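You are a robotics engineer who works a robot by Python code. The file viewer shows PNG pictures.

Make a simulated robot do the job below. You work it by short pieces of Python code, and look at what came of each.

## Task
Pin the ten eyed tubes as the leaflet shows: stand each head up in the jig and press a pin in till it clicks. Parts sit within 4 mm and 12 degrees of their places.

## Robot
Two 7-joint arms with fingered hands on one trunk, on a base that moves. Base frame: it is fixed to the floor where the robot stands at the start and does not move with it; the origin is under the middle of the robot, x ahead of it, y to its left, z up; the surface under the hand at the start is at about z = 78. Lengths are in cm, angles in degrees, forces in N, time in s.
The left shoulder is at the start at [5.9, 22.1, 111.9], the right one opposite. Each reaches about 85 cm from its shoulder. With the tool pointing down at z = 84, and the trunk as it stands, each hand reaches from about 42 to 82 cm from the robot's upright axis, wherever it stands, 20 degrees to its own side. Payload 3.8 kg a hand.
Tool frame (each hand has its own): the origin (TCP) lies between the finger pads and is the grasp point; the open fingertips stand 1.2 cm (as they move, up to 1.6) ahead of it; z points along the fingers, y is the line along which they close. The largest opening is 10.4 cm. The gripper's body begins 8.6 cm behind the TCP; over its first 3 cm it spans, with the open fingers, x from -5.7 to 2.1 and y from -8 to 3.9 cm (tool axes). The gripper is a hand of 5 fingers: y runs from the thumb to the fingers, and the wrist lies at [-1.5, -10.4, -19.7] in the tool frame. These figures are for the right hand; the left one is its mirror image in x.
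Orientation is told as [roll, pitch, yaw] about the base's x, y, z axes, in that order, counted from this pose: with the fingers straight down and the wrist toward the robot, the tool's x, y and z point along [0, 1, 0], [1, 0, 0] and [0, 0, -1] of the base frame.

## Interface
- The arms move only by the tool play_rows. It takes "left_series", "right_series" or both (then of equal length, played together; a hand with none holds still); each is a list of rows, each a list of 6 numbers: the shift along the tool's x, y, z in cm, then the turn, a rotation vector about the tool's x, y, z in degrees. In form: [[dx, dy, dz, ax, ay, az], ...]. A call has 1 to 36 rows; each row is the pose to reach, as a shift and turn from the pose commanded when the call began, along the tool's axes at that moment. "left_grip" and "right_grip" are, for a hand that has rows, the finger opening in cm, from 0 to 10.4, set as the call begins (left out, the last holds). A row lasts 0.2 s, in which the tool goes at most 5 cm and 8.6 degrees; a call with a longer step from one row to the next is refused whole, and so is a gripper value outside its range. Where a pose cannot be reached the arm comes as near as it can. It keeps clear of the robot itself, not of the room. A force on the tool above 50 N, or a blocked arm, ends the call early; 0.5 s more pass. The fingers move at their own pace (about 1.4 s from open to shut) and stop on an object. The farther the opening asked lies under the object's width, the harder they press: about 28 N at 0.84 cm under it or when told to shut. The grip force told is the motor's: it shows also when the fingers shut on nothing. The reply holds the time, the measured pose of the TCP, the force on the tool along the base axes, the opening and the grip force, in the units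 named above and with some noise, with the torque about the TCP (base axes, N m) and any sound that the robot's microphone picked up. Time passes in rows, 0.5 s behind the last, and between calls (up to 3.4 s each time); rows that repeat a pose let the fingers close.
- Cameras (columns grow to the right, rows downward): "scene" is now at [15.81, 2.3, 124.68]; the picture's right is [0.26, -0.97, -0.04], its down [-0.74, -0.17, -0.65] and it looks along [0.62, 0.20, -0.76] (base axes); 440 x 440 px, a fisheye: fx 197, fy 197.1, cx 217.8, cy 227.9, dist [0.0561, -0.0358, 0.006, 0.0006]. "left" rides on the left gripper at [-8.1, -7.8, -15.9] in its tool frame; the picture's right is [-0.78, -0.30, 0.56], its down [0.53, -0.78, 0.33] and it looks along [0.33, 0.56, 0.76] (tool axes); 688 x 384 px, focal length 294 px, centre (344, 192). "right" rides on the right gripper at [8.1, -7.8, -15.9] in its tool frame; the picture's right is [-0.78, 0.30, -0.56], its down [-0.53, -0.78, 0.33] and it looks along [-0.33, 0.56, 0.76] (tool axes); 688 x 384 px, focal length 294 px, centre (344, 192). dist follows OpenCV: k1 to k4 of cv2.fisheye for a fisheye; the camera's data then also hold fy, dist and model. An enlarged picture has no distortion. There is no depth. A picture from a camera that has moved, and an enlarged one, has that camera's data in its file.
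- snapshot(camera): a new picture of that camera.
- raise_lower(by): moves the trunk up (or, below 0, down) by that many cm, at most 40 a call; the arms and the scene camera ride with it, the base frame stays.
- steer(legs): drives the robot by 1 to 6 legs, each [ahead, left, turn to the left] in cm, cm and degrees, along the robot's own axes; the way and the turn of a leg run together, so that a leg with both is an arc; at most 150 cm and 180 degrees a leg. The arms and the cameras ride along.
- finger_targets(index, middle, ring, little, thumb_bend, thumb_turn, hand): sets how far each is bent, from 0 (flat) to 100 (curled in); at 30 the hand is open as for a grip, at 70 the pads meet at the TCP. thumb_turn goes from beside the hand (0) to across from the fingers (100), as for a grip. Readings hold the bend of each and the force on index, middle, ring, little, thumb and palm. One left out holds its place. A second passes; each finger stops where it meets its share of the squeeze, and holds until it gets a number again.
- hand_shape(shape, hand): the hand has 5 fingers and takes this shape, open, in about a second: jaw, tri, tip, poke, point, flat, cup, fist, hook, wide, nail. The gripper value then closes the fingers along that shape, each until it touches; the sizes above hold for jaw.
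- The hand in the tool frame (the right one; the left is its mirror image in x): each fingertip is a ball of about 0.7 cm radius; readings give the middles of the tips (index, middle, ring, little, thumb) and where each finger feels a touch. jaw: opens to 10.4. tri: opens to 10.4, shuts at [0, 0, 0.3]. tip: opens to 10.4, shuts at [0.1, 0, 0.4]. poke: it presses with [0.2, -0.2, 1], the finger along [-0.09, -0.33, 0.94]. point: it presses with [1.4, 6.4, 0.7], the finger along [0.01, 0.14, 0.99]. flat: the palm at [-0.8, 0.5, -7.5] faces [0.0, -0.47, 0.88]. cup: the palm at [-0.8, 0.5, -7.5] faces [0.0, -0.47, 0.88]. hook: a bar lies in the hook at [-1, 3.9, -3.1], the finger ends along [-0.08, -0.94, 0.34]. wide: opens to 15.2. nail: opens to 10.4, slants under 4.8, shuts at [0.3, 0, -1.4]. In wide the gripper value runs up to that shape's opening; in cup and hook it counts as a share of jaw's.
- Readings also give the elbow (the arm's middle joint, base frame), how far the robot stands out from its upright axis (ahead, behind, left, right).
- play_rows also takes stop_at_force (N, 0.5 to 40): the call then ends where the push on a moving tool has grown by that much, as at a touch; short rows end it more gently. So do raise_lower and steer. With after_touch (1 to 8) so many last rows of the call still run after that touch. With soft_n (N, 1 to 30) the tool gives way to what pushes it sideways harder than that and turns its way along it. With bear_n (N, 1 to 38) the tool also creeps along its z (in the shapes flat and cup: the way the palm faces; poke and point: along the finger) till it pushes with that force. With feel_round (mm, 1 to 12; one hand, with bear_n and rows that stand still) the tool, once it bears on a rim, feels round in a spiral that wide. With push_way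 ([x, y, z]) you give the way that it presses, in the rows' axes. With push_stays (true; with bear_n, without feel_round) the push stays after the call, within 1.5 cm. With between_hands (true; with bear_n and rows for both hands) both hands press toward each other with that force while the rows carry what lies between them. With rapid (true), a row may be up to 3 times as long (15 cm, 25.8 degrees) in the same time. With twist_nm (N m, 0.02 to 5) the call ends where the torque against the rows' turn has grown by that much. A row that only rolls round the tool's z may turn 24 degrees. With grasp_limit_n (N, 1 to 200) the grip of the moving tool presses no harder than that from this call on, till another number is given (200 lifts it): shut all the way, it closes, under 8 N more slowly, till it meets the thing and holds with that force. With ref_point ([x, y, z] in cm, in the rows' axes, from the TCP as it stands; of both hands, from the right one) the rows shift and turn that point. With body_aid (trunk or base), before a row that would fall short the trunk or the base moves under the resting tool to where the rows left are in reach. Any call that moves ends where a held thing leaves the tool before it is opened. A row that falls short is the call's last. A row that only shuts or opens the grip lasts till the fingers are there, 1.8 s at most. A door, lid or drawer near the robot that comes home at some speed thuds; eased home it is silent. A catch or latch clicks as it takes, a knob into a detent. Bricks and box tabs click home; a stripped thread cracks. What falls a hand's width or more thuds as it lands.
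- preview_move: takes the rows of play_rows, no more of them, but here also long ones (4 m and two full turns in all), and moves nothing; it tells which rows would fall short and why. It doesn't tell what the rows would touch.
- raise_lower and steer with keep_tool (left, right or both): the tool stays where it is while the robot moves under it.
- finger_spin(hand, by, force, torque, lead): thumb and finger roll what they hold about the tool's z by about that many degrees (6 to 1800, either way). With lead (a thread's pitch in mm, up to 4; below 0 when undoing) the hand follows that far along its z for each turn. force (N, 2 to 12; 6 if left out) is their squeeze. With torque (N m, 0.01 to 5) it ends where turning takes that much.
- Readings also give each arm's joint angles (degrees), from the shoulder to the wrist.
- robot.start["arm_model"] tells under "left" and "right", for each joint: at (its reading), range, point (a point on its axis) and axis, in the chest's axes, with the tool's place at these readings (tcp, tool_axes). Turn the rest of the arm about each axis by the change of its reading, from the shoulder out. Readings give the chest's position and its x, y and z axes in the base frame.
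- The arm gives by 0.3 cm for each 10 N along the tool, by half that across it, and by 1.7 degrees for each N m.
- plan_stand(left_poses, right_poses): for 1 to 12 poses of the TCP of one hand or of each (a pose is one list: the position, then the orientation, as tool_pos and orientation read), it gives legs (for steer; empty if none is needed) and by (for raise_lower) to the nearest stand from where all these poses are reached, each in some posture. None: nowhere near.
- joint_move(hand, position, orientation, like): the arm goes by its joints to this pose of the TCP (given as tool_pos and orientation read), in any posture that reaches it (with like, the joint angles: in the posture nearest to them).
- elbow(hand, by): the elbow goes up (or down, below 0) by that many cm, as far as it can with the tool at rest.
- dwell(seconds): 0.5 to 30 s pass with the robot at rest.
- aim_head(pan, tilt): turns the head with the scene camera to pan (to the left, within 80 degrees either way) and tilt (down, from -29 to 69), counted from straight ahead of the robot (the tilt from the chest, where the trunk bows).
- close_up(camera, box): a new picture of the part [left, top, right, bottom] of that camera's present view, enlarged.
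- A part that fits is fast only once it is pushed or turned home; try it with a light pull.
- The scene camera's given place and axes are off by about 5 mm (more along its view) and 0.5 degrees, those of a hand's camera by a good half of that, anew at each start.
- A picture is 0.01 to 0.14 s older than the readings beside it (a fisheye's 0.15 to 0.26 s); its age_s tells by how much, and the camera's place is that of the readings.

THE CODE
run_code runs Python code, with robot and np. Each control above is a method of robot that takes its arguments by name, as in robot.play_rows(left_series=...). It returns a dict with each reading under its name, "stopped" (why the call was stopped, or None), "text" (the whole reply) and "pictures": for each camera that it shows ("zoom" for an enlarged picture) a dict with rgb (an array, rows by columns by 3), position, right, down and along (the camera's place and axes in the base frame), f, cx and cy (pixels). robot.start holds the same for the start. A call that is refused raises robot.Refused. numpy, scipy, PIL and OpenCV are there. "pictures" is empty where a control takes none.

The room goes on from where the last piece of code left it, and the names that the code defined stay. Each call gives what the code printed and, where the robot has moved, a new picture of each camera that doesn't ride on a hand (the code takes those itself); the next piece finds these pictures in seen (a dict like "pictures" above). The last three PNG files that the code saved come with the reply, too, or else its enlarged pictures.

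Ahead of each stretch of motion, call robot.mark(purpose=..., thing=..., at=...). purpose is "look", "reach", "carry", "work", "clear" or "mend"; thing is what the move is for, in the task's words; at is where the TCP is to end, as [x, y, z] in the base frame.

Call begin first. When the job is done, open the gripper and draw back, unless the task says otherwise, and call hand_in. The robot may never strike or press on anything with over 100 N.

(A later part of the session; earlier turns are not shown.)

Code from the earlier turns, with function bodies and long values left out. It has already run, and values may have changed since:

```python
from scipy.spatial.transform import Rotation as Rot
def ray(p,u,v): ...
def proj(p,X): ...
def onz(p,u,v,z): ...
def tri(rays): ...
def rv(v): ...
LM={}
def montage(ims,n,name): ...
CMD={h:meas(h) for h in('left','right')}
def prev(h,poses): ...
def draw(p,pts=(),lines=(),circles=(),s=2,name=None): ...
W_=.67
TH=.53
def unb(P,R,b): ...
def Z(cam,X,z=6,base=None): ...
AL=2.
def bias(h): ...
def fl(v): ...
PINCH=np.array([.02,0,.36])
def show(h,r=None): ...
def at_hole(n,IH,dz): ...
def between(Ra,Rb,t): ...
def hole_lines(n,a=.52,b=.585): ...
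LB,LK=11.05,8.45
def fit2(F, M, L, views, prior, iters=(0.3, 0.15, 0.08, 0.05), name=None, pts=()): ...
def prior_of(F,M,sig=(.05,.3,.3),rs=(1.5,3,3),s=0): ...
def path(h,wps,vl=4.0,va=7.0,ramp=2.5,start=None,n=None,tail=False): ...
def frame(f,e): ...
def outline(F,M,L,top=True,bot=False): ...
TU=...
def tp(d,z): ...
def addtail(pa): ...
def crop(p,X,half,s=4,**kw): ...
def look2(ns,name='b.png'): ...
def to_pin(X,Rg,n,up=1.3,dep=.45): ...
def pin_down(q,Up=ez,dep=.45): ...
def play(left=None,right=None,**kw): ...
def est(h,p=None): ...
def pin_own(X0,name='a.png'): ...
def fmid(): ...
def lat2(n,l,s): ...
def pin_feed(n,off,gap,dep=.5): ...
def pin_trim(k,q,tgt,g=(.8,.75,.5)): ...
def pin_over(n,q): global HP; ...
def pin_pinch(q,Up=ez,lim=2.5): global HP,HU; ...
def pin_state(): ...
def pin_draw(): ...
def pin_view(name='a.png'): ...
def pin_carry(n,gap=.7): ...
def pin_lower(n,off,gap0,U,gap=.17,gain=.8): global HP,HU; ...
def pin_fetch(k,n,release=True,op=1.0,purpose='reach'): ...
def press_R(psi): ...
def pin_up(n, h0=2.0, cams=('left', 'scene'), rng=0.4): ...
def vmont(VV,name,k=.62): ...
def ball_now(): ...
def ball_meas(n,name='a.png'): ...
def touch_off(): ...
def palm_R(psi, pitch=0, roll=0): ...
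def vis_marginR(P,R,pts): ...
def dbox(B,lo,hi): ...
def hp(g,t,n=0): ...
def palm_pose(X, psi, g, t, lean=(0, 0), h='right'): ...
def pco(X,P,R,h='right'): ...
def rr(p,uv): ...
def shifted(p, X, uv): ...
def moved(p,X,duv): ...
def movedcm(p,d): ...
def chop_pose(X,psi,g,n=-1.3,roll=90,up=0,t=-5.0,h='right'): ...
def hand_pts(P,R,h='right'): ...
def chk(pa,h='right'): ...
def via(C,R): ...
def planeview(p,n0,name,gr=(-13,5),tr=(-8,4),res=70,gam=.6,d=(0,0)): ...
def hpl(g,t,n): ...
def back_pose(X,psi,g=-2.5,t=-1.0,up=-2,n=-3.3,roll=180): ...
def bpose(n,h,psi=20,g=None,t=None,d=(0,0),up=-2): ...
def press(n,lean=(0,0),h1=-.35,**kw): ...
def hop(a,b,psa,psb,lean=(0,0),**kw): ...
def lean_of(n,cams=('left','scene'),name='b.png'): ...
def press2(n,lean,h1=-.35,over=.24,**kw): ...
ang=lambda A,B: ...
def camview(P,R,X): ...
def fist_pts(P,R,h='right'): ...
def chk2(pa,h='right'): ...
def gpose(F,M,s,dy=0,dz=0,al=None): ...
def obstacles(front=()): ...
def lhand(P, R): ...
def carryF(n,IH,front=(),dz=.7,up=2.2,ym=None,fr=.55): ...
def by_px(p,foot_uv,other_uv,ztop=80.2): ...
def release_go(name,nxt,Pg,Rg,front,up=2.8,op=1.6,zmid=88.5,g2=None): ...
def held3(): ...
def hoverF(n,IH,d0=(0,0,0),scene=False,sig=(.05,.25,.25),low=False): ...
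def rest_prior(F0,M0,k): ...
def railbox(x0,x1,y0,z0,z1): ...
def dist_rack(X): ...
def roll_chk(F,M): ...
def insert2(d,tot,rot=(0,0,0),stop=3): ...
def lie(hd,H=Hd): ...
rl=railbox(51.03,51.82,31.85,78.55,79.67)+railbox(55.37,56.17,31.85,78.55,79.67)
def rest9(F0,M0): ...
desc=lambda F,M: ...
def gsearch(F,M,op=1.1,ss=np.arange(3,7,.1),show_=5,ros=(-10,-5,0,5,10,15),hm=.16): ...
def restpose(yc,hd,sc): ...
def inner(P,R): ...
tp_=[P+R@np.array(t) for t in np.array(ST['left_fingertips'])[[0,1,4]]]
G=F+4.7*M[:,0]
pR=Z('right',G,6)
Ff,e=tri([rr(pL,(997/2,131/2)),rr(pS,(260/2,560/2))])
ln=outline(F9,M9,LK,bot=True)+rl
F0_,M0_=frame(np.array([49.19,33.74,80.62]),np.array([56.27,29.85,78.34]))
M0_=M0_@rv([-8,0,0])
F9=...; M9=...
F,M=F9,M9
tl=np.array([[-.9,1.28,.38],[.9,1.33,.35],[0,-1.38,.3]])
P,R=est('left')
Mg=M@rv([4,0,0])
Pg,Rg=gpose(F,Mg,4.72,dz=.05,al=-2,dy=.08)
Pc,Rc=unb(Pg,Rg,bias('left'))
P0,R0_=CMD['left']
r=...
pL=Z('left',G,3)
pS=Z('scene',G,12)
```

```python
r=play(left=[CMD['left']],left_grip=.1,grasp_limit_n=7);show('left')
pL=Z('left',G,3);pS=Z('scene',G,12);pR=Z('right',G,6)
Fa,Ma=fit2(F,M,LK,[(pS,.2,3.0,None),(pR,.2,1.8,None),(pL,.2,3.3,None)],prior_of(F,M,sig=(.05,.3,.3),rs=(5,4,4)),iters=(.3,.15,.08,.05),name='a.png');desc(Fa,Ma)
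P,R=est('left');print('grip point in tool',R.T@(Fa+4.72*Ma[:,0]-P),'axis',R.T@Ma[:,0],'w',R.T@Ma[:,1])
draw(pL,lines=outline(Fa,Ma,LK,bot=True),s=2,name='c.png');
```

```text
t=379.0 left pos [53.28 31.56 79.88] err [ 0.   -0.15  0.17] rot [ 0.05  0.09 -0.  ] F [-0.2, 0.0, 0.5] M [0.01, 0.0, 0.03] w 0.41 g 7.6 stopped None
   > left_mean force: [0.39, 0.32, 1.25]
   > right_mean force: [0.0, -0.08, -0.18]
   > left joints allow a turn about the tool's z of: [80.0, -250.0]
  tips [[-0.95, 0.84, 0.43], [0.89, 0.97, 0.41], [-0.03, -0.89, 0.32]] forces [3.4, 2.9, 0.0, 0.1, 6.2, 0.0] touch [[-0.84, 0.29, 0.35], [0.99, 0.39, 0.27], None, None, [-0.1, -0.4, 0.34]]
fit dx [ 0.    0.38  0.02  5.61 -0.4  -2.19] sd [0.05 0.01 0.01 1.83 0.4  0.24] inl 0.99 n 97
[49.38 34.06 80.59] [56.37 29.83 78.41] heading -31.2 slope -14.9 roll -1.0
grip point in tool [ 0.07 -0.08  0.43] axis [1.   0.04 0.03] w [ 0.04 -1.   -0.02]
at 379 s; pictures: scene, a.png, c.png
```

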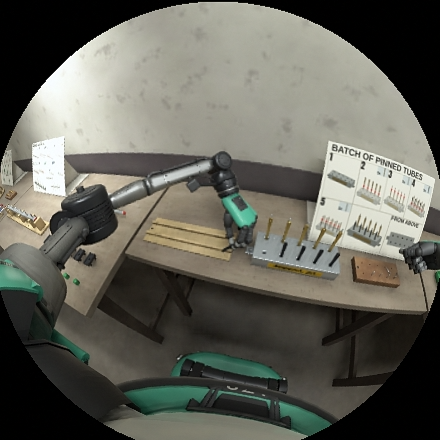

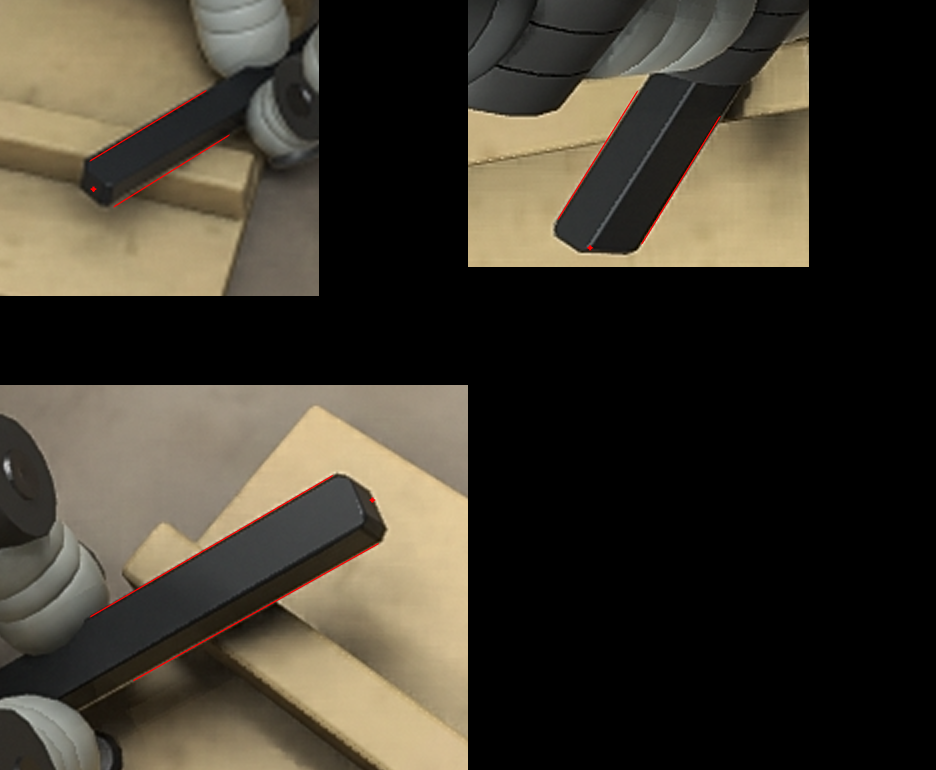

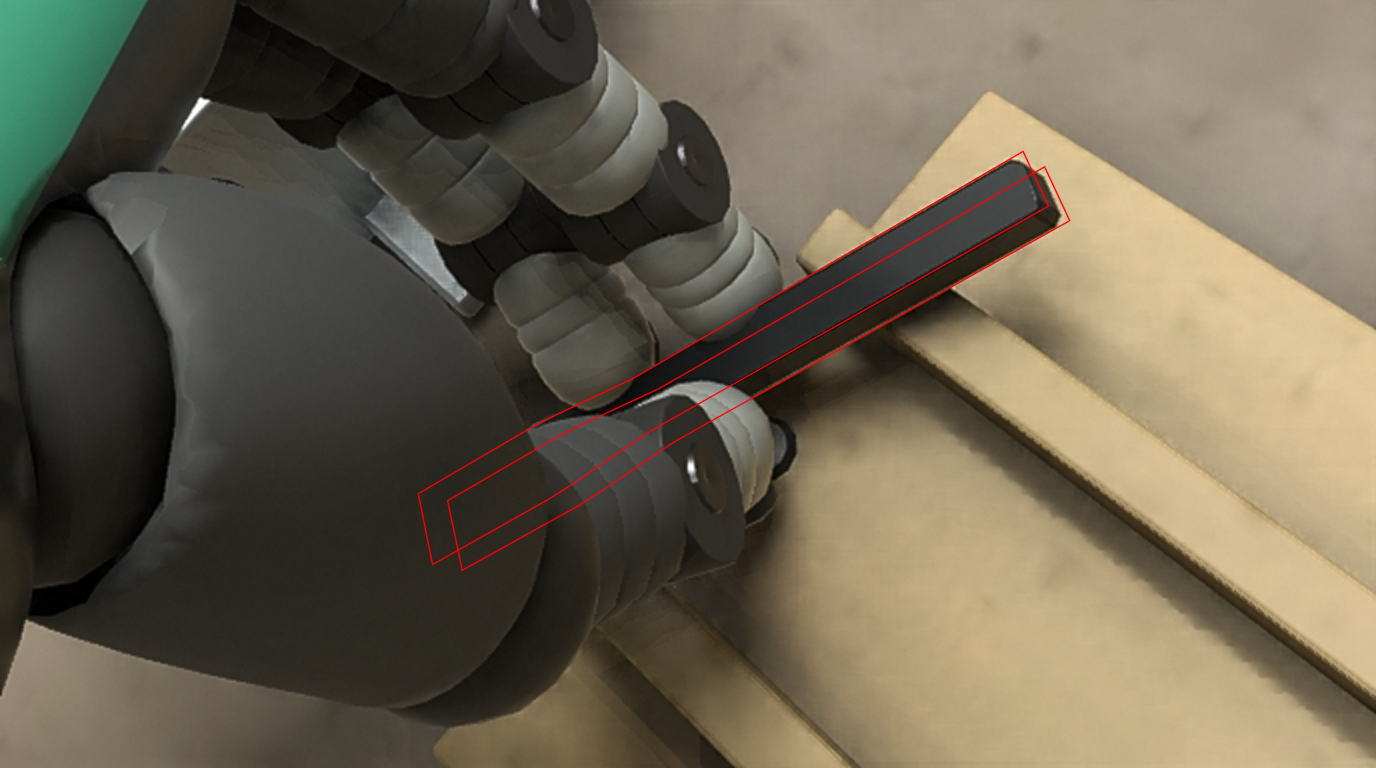

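```python
IH0=(R.T@(Fa+.08*Ma[:,0]-P),R.T@Ma)
Pt,Rt=at_hole('F0',IH0,.75);Pc,Rc=CMD['left']
w=[(Pc+[-.2,.2,3.0],between(Rc,Rt,.03)),(np.array([50.6,30,87.2]),between(Rc,Rt,.5)),(Pt+[-.1,1.5,1.3],between(Rc,Rt,.95)),(Pt+[0,0,.6],Rt),(Pt,Rt)]
pa=addtail(path('left',w,vl=3.5,va=7.5));prev('left',pa);O=obstacles(['F1','F2'])
for p,r_ in pa:
    T=np.array([p+r_@(IH0[0]+s*IH0[1][:,0]) for s in np.linspace(0,LK,12)]);H=np.r_[lhand(p,r_),inner(p,r_)]
    print(T[0].round(1),T[-1].round(1),round(np.linalg.norm(T[:,None]-O,axis=2).min()-.8,1),round(np.linalg.norm(H[:,None]-O,axis=2).min()-1.2,1))
```

```text
19 every row is in reach
left fingertips at the last pose, as now bent (base frame): [[50.5, 22.0, 86.7], [50.5, 22.0, 88.5], [44.0, 24.0, 89.9], [43.5, 24.0, 91.0], [50.5, 23.8, 87.5]]
[49.4 34.1 81. ] [56.4 29.9 78.9] 7.0 2.6
[49.3 34.3 82.6] [56.4 30.1 80.8] 6.6 2.7
[48.8 34.1 84. ] [56.2 30.1 82.9] 6.4 3.4
[48.3 33.8 84.4] [55.8 29.9 84.4] 6.3 3.9
[47.9 33.4 84.5] [55.5 29.8 85.6] 6.1 4.0
[47.6 33.  84.5] [55.1 29.6 86.6] 5.9 4.2
[47.5 32.5 84.4] [54.6 29.4 87.5] 5.7 4.5
[47.4 32.  84.2] [54.2 29.2 88.3] 5.6 5.0
[47.5 31.4 84.1] [53.8 28.9 89.1] 5.4 5.5
[47.7 30.8 84. ] [53.4 28.6 89.9] 5.2 5.8
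[48. 30. 84.] [53.  28.1 90.5] 5.0 5.4
[48.4 29.  84. ] [52.6 27.6 91.2] 4.7 5.0
[48.8 28.  84. ] [52.1 26.9 91.7] 4.4 4.6
[49.2 26.8 84. ] [51.6 26.1 92.1] 4.2 4.2
[49.7 25.5 84.1] [51.1 25.1 92.4] 4.1 3.8
[50.2 24.1 84. ] [50.7 24.  92.5] 4.0 2.6
[50.6 23.  83.4] [50.6 23.  91.9] 3.8 1.5
[50.6 23.  82.9] [50.6 23.  91.4] 3.8 1.5
[50.6 23.  82.8] [50.6 23.  91.3] 3.8 1.5
at 379 s; pictures: scene
```

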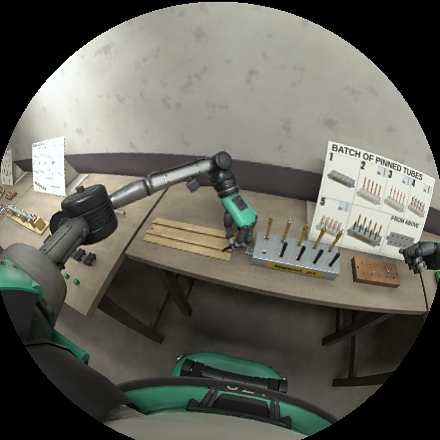

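```python
import inspect
robot.mark(purpose='carry',thing='fifth black tube',at=[float(v) for v in Pt])
r=play(left=pa);show('left')
Fh,Mh,IH,zs=hoverF('F0',IH0,d0=[.1,0,0])
```

```text
t=383.3 left pos [50.19 22.68 87.61] err [ 0.05 -0.25  0.24] rot [-0.02  0.3   0.1 ] F [-0.6, -1.0, -0.4] M [0.01, -0.05, -0.02] w 0.41 g 6.8 stopped None
   > left joints allow a turn about the tool's z of: [120.0, 0.0]
  tips [[-0.73, 0.69, 0.39], [0.83, 1.0, 0.32], [0.04, -0.92, 0.18]] forces [3.7, 2.4, 0.0, 0.1, 5.9, 0.0] touch [[-0.82, 0.28, 0.45], [1.01, 0.4, 0.39], None, None, [-0.01, -0.42, 0.35]]
fit dx [ 0.   -0.19 -0.4   0.79 -1.96  0.83] sd [0.05 0.03 0.06 0.64 0.49 0.34] inl 0.97 n 70
foot-hole [ 0.49 -0.36  0.91] axis [-0.03  0.01  1.  ] yaw -0.5 grip point in tool [-0.02  0.03  0.78]
at 383 s; pictures: scene, a.png, b.png
```

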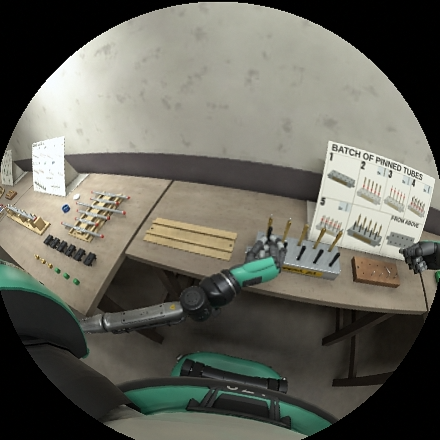

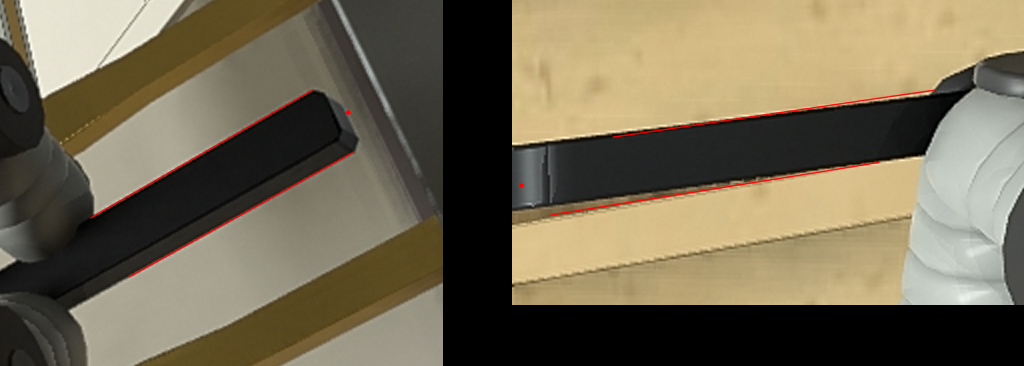

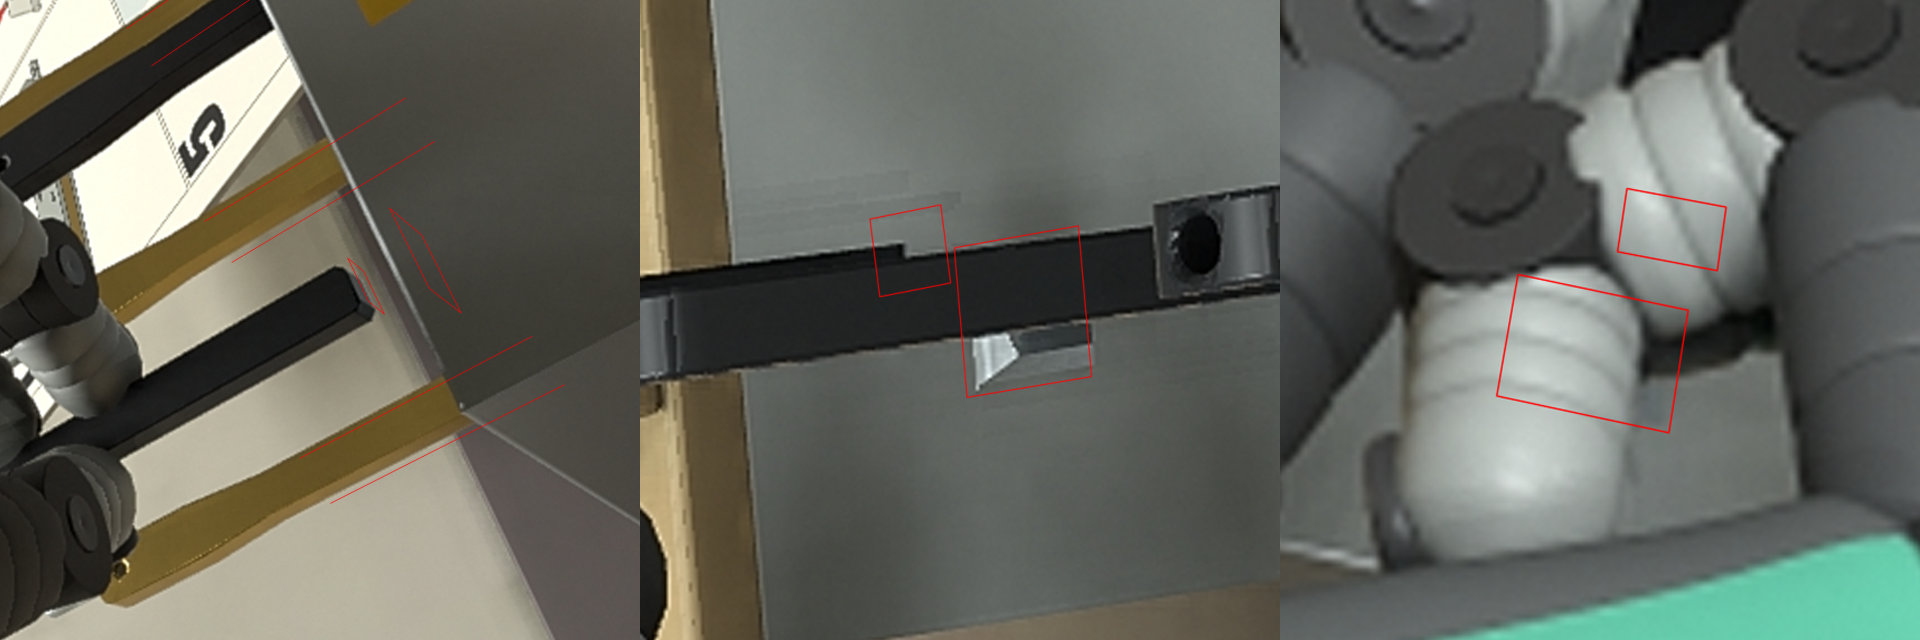

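```python
P,R=est('left');F0_,M0_=P+R@IH0[0],R@IH0[1];print('prior foot',F0_-LM['F0'],M0_[:,0].round(3))
pr=Z('right',LM['F0']+[0,0,4.5],4);pl=Z('left',LM['F0']+[0,0,3],1.8);psn=Z('scene',LM['F0']+[0,0,5],7)
montage([draw(pr,s=2),draw(pl,s=2),draw(psn,s=2)],2,'a.png')
```

```text
prior foot [-0.   -0.16  0.91] [ 0.01 -0.    1.  ]
at 383 s; pictures: none, as the robot has not moved
```

```python
import os;print(os.getcwd(),[ (f,os.path.getmtime(f)) for f in ('a.png','b.png')])
from PIL import Image
Image.fromarray(np.asarray(pr['rgb'])).save('c.png');Image.fromarray(np.asarray(psn['rgb'])).save('d.png')
```

```text
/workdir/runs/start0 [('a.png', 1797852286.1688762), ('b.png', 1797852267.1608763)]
at 383 s; pictures: c.png, d.png
```

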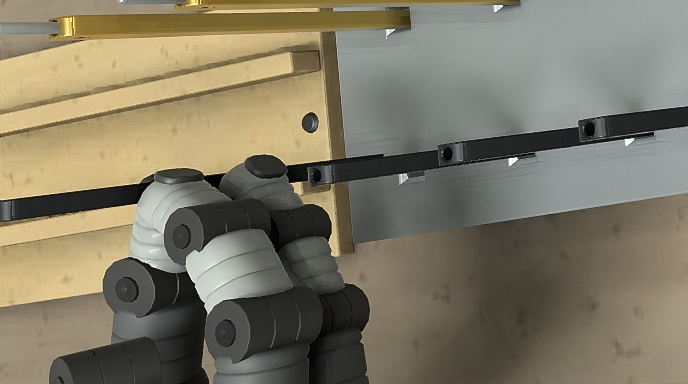

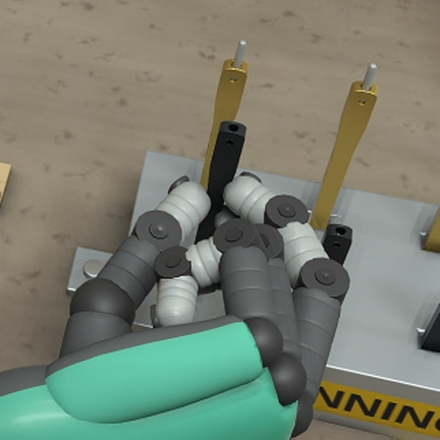

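```python
P,R=est('left');F,M=P+R@IH0[0]+[.15,0,0],R@IH0[1];sg=-(M.T@(F-P))[0];print(sg,M.round(2))
ps=[Z('left',F+2.5*M[:,0],2.8),Z('right',F+4.2*M[:,0],5)]
ps[1]['rgb']=np.minimum(np.asarray(ps[1]['rgb']),85).astype(np.uint8)*2
sx=int(np.sign(M[0,2]))
views=[(ps[0],.2,sg-1.3,None),(ps[1],sg+1.5,7.7,None),(ps[1],.2,1.3,sx)]
Fh,Mh=fit2(F,M,LK,views,prior_of(F,M,sig=(.05,.25,.25),rs=(1.5,3,3),s=sg),iters=(.2,.12,.08,.05),name='a.png')
print('foot-hole',Fh-LM['F0'],'axis',Mh[:,0].round(3),'yaw',np.degrees(np.arctan2(-Mh[0,1],Mh[1,1])).round(1),'grip point in tool',R.T@(Fh+sg*Mh[:,0]-P))
V=[Fh+Mh@[0,a*W_/2,b*TH/2] for a,b in((1,1),(1,-1),(-1,-1),(-1,1))];ln=hole_lines('F0')+[(V[i],V[(i+1)%4]) for i in range(4)]
montage([crop(zs[1],LM['F0']+[0,0,.4],2.2,lines=ln),crop(zs[0],LM['F0']+[0,0,1.5],4,lines=ln)],2,'b.png')
```

```text
4.559628925972874 [[ 0.01  0.02 -1.  ]
 [-0.    1.    0.02]
 [ 1.    0.    0.01]]
fit dx [ 0.   -0.08 -0.14 -0.55 -0.17 -0.1 ] sd [0.05 0.01 0.01 1.24 0.09 0.24] inl 1.00 n 70
foot-hole [ 0.28 -0.24  0.91] axis [ 0. -0.  1.] yaw -1.8 grip point in tool [-0.02 -0.    0.71]
at 383 s; pictures: a.png, b.png
```

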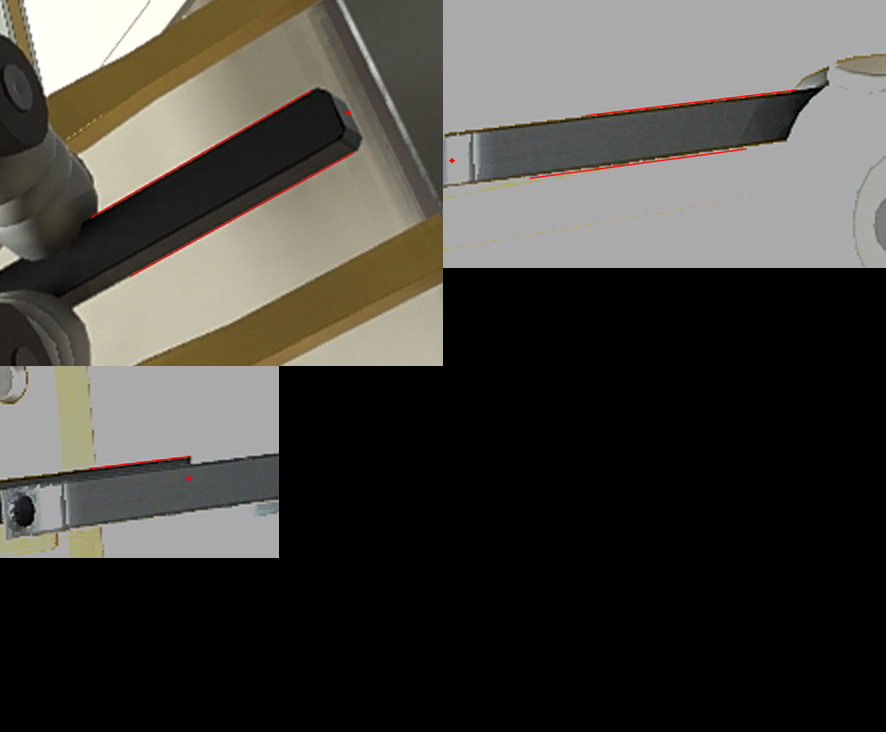

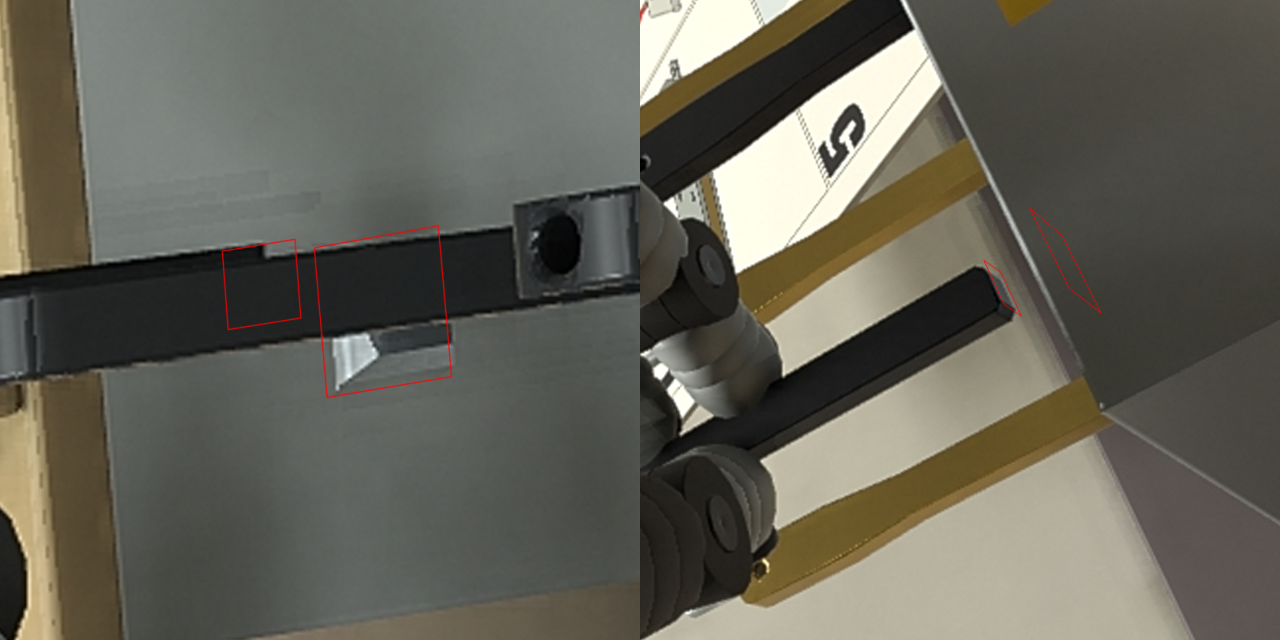

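```python
robot.mark(purpose='carry',thing='fifth black tube',at=fl(CMD['left'][0]+[-.21,.17,-3.2]))
r=insert2((-.21,.17),3.2)
pr=Z('right',LM['F0']+[0,0,3],5);pl=Z('left',LM['F0']+[0,0,1.5],2.5)
montage([np.asarray(pr['rgb']),np.asarray(pl['rgb'])],2,'a.png')
```

```text
t=385.2 left pos [50.07 23.05 86.28] err [0. 0. 0.] rot [0. 0. 0.] F [0.2, 0.1, 0.8] M [0.0, 0.0, -0.01] w 0.3 g 6.5 stopped stopped in row 7 (left hand): the force on the tool changed by as much as was asked; the commanded pose now lies on the row's line, as far along as the tool got
   > left joints allow a turn about the tool's z of: [120.0, 0.0]
   > stopped in row 7 (left hand): the force on the tool changed by as much as was asked; the commanded pose now lies on the row's line, as far along as the tool got
  tips [[-0.8, 0.39, 0.27], [0.87, 0.57, 0.27], [0.01, -0.44, 0.05]] forces [0.0, 0.0, 0.1, 0.0, 0.0, 0.1] touch None
at 385 s; pictures: scene, a.png
```

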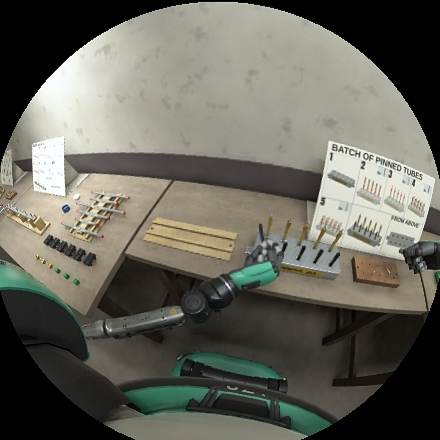

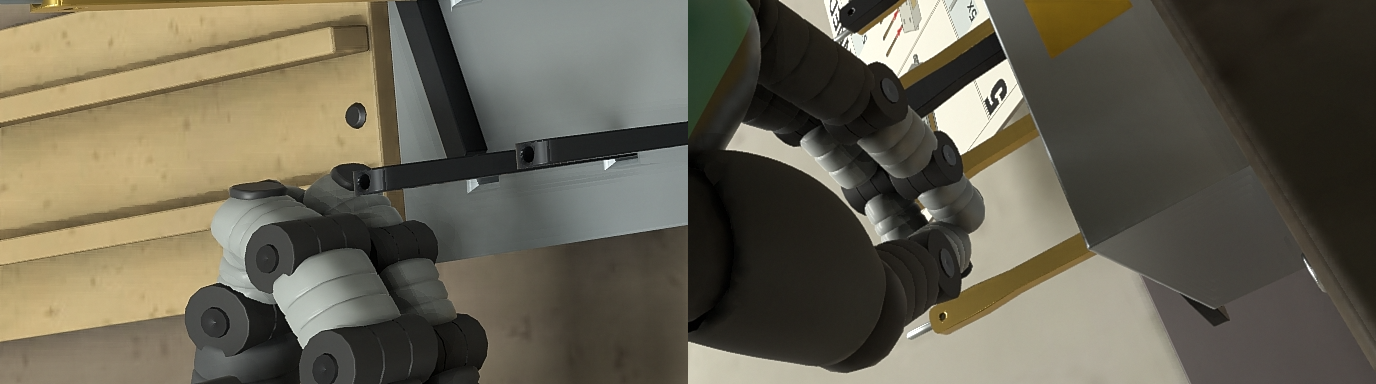

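```python
print(r['text'])
pr=Z('right',[55,23,82],3);pl=Z('left',[55,25,80],1.5);psn=Z('scene',[56,23,82],5)
Image.fromarray(np.asarray(pr['rgb'])).resize((1376,768),Image.BICUBIC).save('a.png');Image.fromarray(np.asarray(psn['rgb'])).resize((880,880),Image.BICUBIC).save('b.png');Image.fromarray(np.asarray(pl['rgb'])).save('c.png')
```

```text
time: 385.2
left_tool_pos: [50.07, 23.05, 86.28]
left_orientation: [91.2, -2.3, -92.7]
left_ft_force: [0.2, 0.1, 0.8]
left_moment: [0.0, 0.0, -0.01]
left_gripper_width: 0.3
left_grip_force: 6.5
left_shape: tri
left_bend: [71.0, 71.0, 100.0, 100.0, 72.0, 100.0]
left_finger forces: [0.0, 0.0, 0.1, 0.0, 0.0, 0.1]
left_fingertips: [[-0.8, 0.39, 0.27], [0.87, 0.57, 0.27], [2.51, -0.42, -6.67], [3.75, -0.63, -7.01], [0.01, -0.44, 0.05]]
left_joint angles: [9.0, 38.1, -50.3, 124.9, -65.6, -18.7, -1.5]
left_elbow: [12.56, 61.82, 88.04]
right_tool_pos: [47.14, -11.18, 91.59]
right_orientation: [42.9, 35.4, -20.9]
right_ft_force: [-0.7, 0.3, -0.3]
right_moment: [-0.01, 0.0, 0.04]
right_gripper_width: 0.0
right_grip_force: 0.0
right_shape: fist
right_bend: [100.0, 100.0, 100.0, 100.0, 86.0, 82.0]
right_finger forces: [0.0, 0.0, 0.0, 0.0, 0.0, 0.0]
right_fingertips: [[0.47, -0.51, -5.73], [-1.04, -0.61, -5.65], [-2.47, -0.94, -6.36], [-3.74, -1.0, -6.64], [2.0, 1.72, -1.99]]
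right_joint angles: [-37.5, 75.8, 47.6, 111.1, -74.6, 68.5, -126.7]
right_elbow: [8.42, -27.64, 107.4]
left joints allow a turn about the tool's z of: [120.0, 0.0]
trunk travel left (down, up): [-20.3, 25.3]
robot x, y, heading: [4.83, 23.08, 0.0]
stands out: [47.6, 36.3, 45.4, 57.1]
chest position: [6.88, 23.37, 112.93]
chest axes: [[0.9858, 0.0001, -0.1681], [-0.0001, 1.0, 0.0001], [0.1681, -0.0001, 0.9858]]
head pan, tilt: [15.0, 39.5]
stopped in row 7 (left hand): the force on the tool changed by as much as was asked; the commanded pose now lies on the row's line, as far along as the tool got
at 385 s; pictures: a.png, b.png, c.png
```

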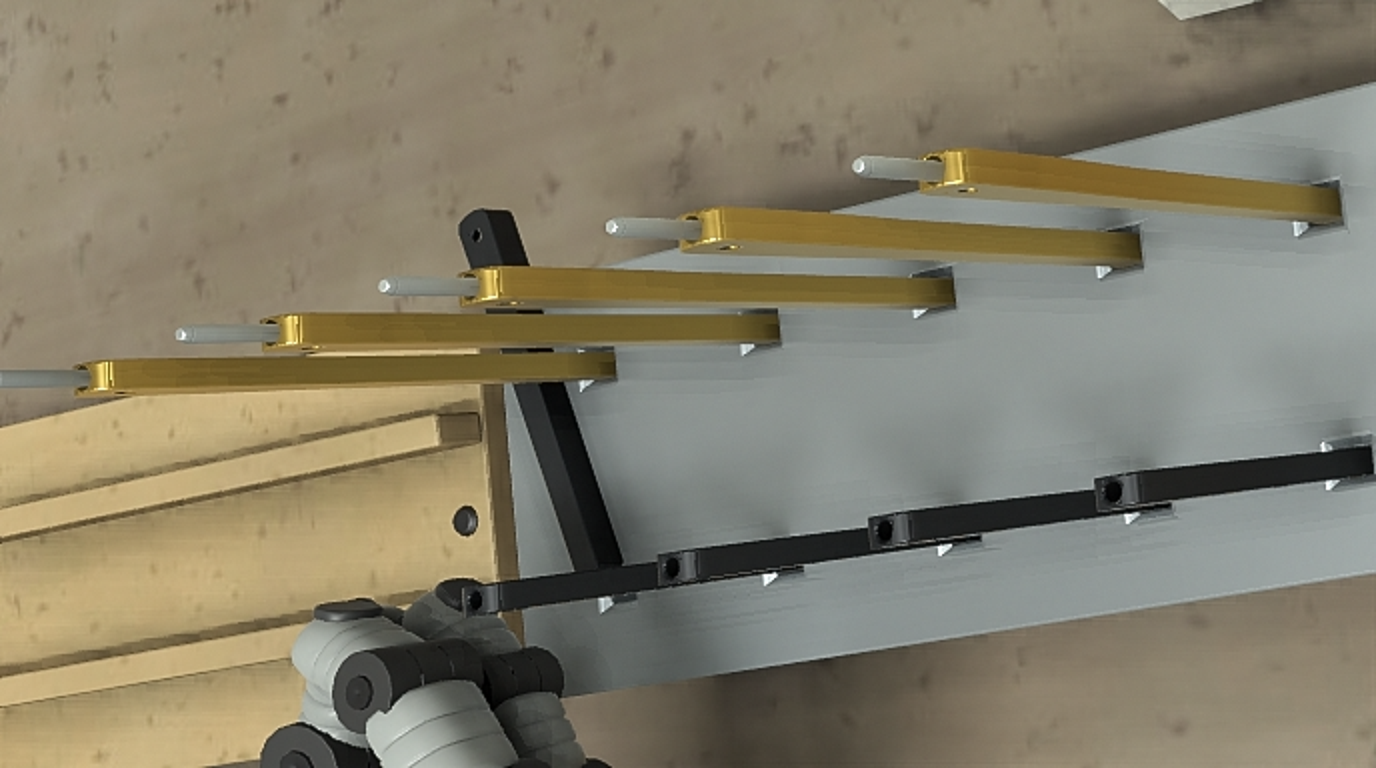

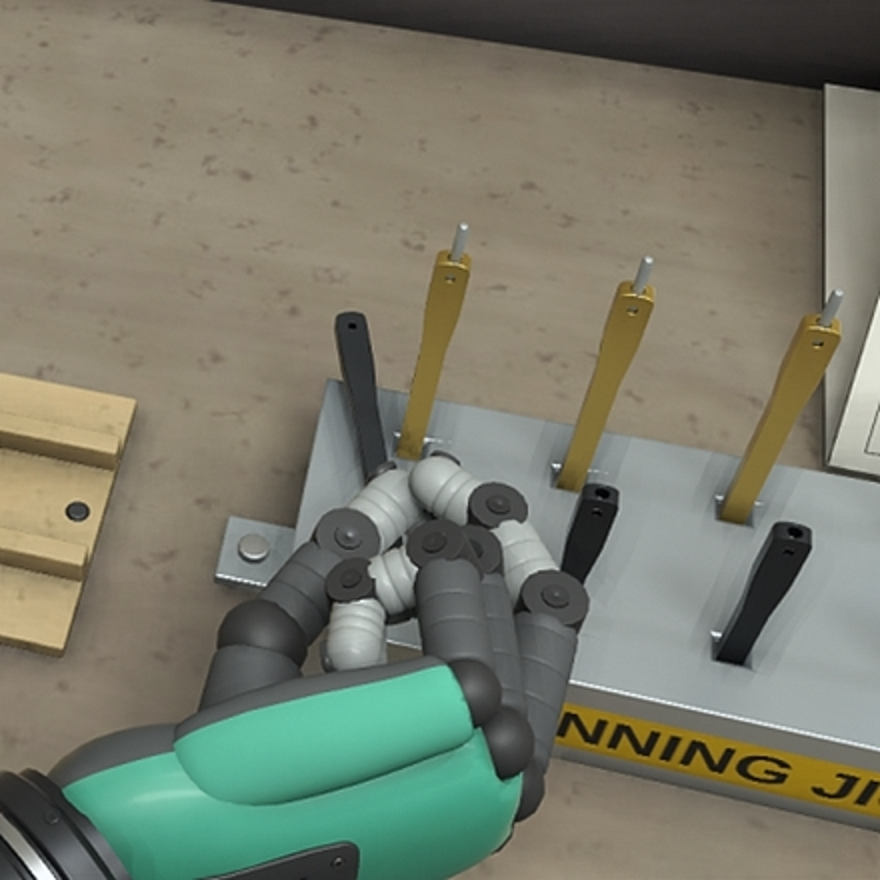

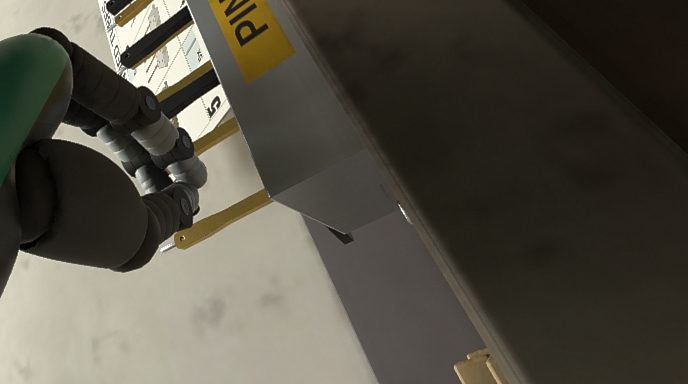

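```python
zt=82.06+TH
# eye and foot corner picked in the enlarged pictures
eye_r=onz(pr,477/2,236/2,zt);eye_s=onz(psn,353/2,326/2,zt);ft_r=onz(pr,(590+615)/4,568/2,zt)
print(eye_r,eye_s,ft_r)
E=(eye_r+eye_s)/2;u=E-ft_r;u/=np.linalg.norm(u);print('heading',np.degrees(np.arctan2(u[1],u[0])))
Fl,Ml=frame(E-u*(LK-.6)-[0,0,TH/2],E-[0,0,TH/2]);desc(Fl,Ml)
pr2=Z('right',Fl+4.2*Ml[:,0],4.5);ps2=Z('scene',Fl+5*Ml[:,0],10)
ln=outline(Fl,Ml,LK,bot=True)
montage([crop(pr2,Fl+4.2*Ml[:,0],5,lines=ln+hole_lines('F0')),crop(ps2,Fl+5*Ml[:,0],5,lines=ln+hole_lines('B0'))],2,'a.png')
print(AL,PINCH)
```

```text
[58.65 25.14 82.59] [59.33 25.14 82.59] [51.04 22.49 82.59]
heading 18.408534762529808
[51.54 22.66 82.33] [59.56 25.33 82.33] heading 18.4 slope 0.0 roll 0.0
2.0 [0.02 0.   0.36]
at 385 s; pictures: a.png
```

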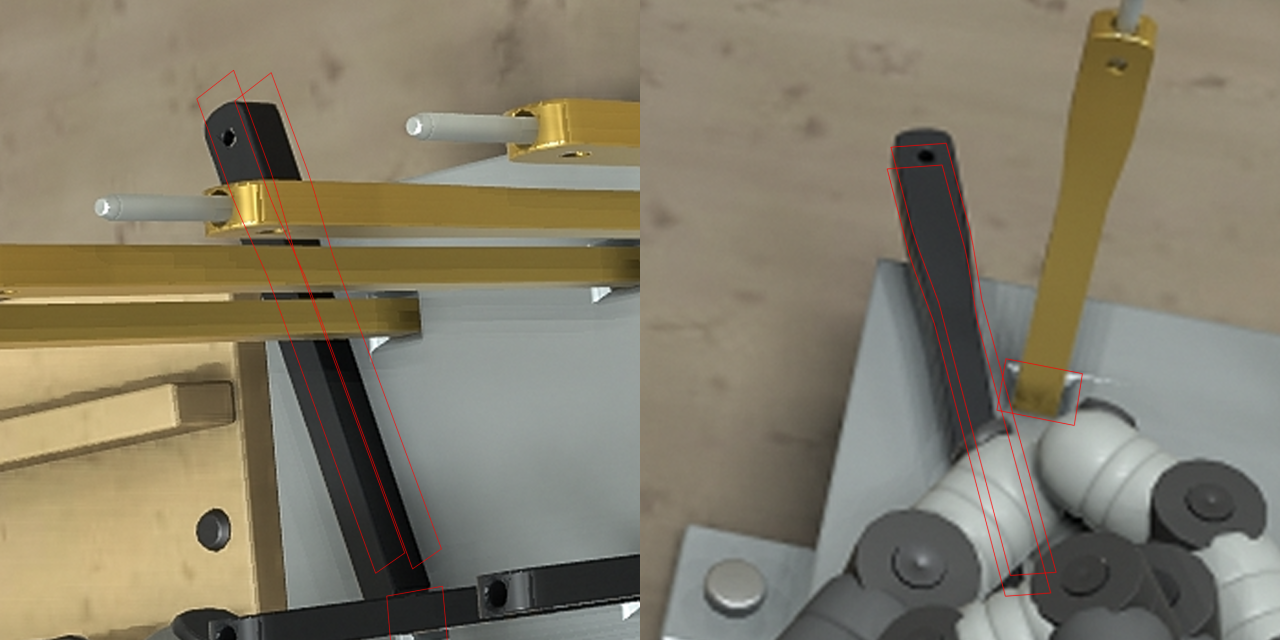

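```python
pr2=Z('right',[56,23.5,82.3],6);ps2=Z('scene',[56,23.5,82.3],12);pl2=Z('left',[58,25,82.3],6)
e1=onz(pr,477/2,236/2,zt);print(pr['position'],psn['position'],pl2['position'])
X,e=tri([ray(pr,477/2,236/2),ray(psn,353/2,326/2)]);print(X,e)
ln=hole_lines('B0')+hole_lines('B1')+hole_lines('F0')
montage([crop(pr2,[56,23.5,82.3],4.5,lines=ln,pts=[X]),crop(ps2,[56,23.5,82.3],4.5,lines=ln,pts=[X]),crop(pl2,[58,25,82.3],3,lines=ln,pts=[X])],3,'a.png')
```

```text
[ 48.7  -17.13 110.04] [ 20.39  25.48 125.07] [34.51 31.55 77.62]
[58.79 25.08 82.83] [0.245, 0.245]
at 385 s; pictures: a.png
```

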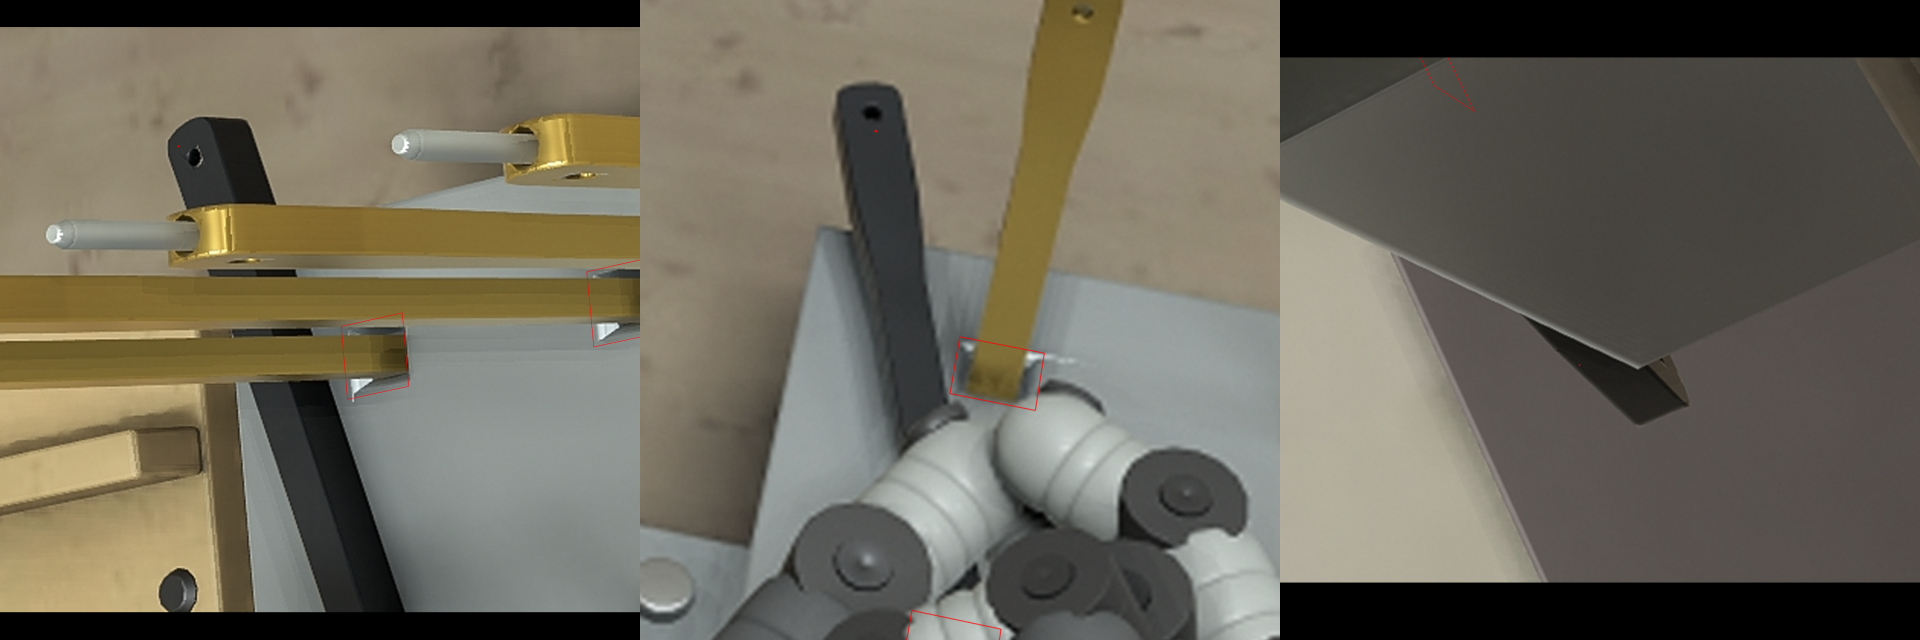

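```python
def uncrop(p,X,half,x,y,s=4):
    u=proj(p,np.array(X,float))*s;sc=p['f']/((np.array(X)-p['position'])@p['along'])*s
    r_=int(half*sc);x0,y0=int(u[0])-r_,int(u[1])-r_
    return ((x0+(x+.5)*2*r_/640)/s,(y0+(y+.5)*2*r_/640)/s)
Xc=[56,23.5,82.3]
ur=uncrop(pr2,Xc,4.5,194,157);us=uncrop(ps2,Xc,4.5,871-640,113)
print(tri([ray(pr2,*ur),ray(ps2,*us)]),onz(pr2,*ur,zt),onz(ps2,*us,zt))
Fl,Ml=frame([51.0,22.9,82.33],[58.75,25.05,82.33])
pr3=Z('right',Fl+4.2*Ml[:,0],4.5)
def flatprior(F0,M0): return lambda F,M: np.r_[(F-F0)[:2]/.5,(F[2]-82.325)/.15,(F[2]+6*M[2,0]-82.325)/.04,M[2,1]/.01]
Fl,Ml=fit2(Fl,Ml,LK,[(pr3,.5,3.6,None),(ps2,4.3,7.8,None)],flatprior(Fl,Ml),iters=(.3,.15,.08,.05),name='b.png',pts=[(pr2,[LK-.5,0,TH/2],ur,1.5),(ps2,[LK-.5,0,TH/2],us,4)]);desc(Fl,Ml)
ln=outline(Fl,Ml,LK,bot=True)
montage([crop(pr3,Fl+4.2*Ml[:,0],5,lines=ln+hole_lines('F0')+hole_lines('B0')),crop(ps2,Fl+5*Ml[:,0],5,lines=ln+hole_lines('B0')),crop(pl2,[58,25,82.3],3,lines=ln)],3,'a.png')
```

```text
(array([58.81, 25.12, 82.81]), [0.246, 0.246]) [58.66 25.16 82.59] [59.34 25.18 82.59]
fit dx [-0.03  0.34 -0.23  0.04 -2.46 -2.65] sd [0.03 0.05 0.03 0.54 0.34 0.41] inl 1.00 n 74
[50.88 23.22 82.1 ] [59.11 25.1  82.46] heading 12.9 slope 2.5 roll 0.1
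at 385 s; pictures: b.png, a.png
```

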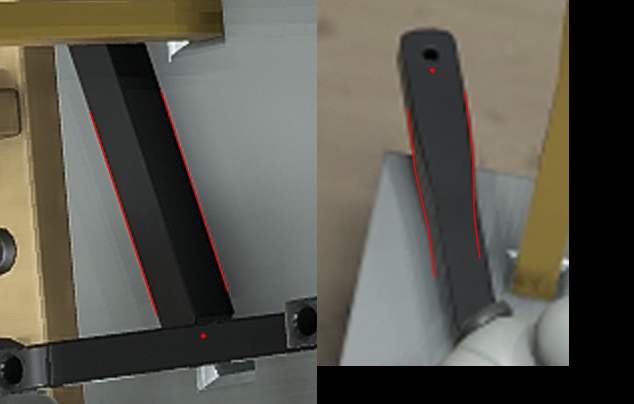

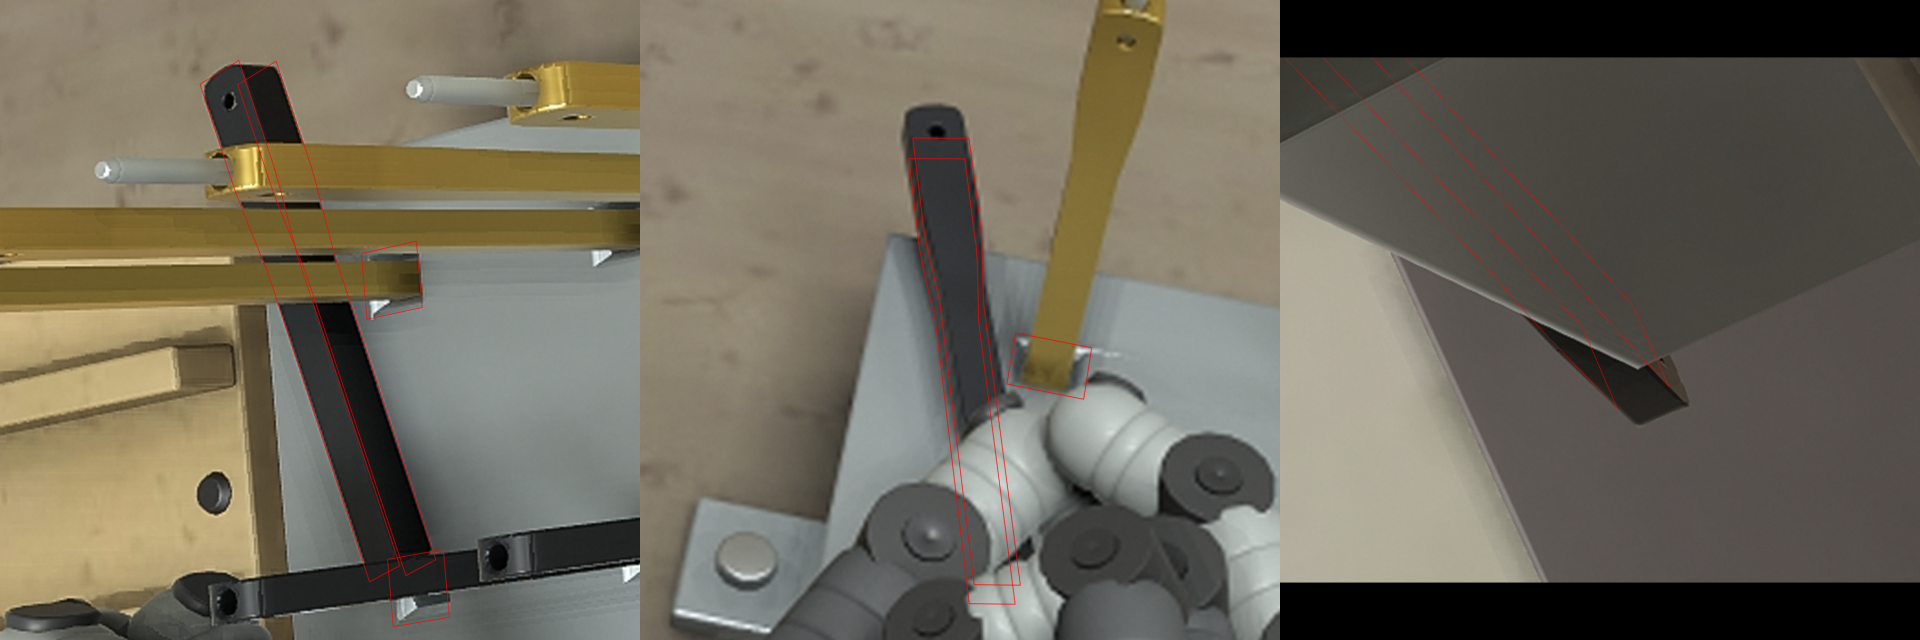

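```python
robot.mark(purpose='mend',thing='fifth black tube',at=fl(CMD['left'][0]))
r=robot.dwell(seconds=.5);ST=r;print(r['time'],r.get('heard'))
pr3=Z('right',Fl+4.2*Ml[:,0],4.5);ps2=Z('scene',[56,23.5,82.3],12);pl2=Z('left',[58,25,82.3],6)
ln=outline(Fl,Ml,LK,bot=True)
montage([crop(pr3,Fl+4.2*Ml[:,0],5,lines=ln+hole_lines('F0')+hole_lines('B0')),crop(ps2,Fl+5*Ml[:,0],5,lines=ln+hole_lines('B0')),crop(pl2,[58,25,82.3],3,lines=ln)],3,'a.png')
```

```text
385.8 None
at 386 s; pictures: scene, a.png
```

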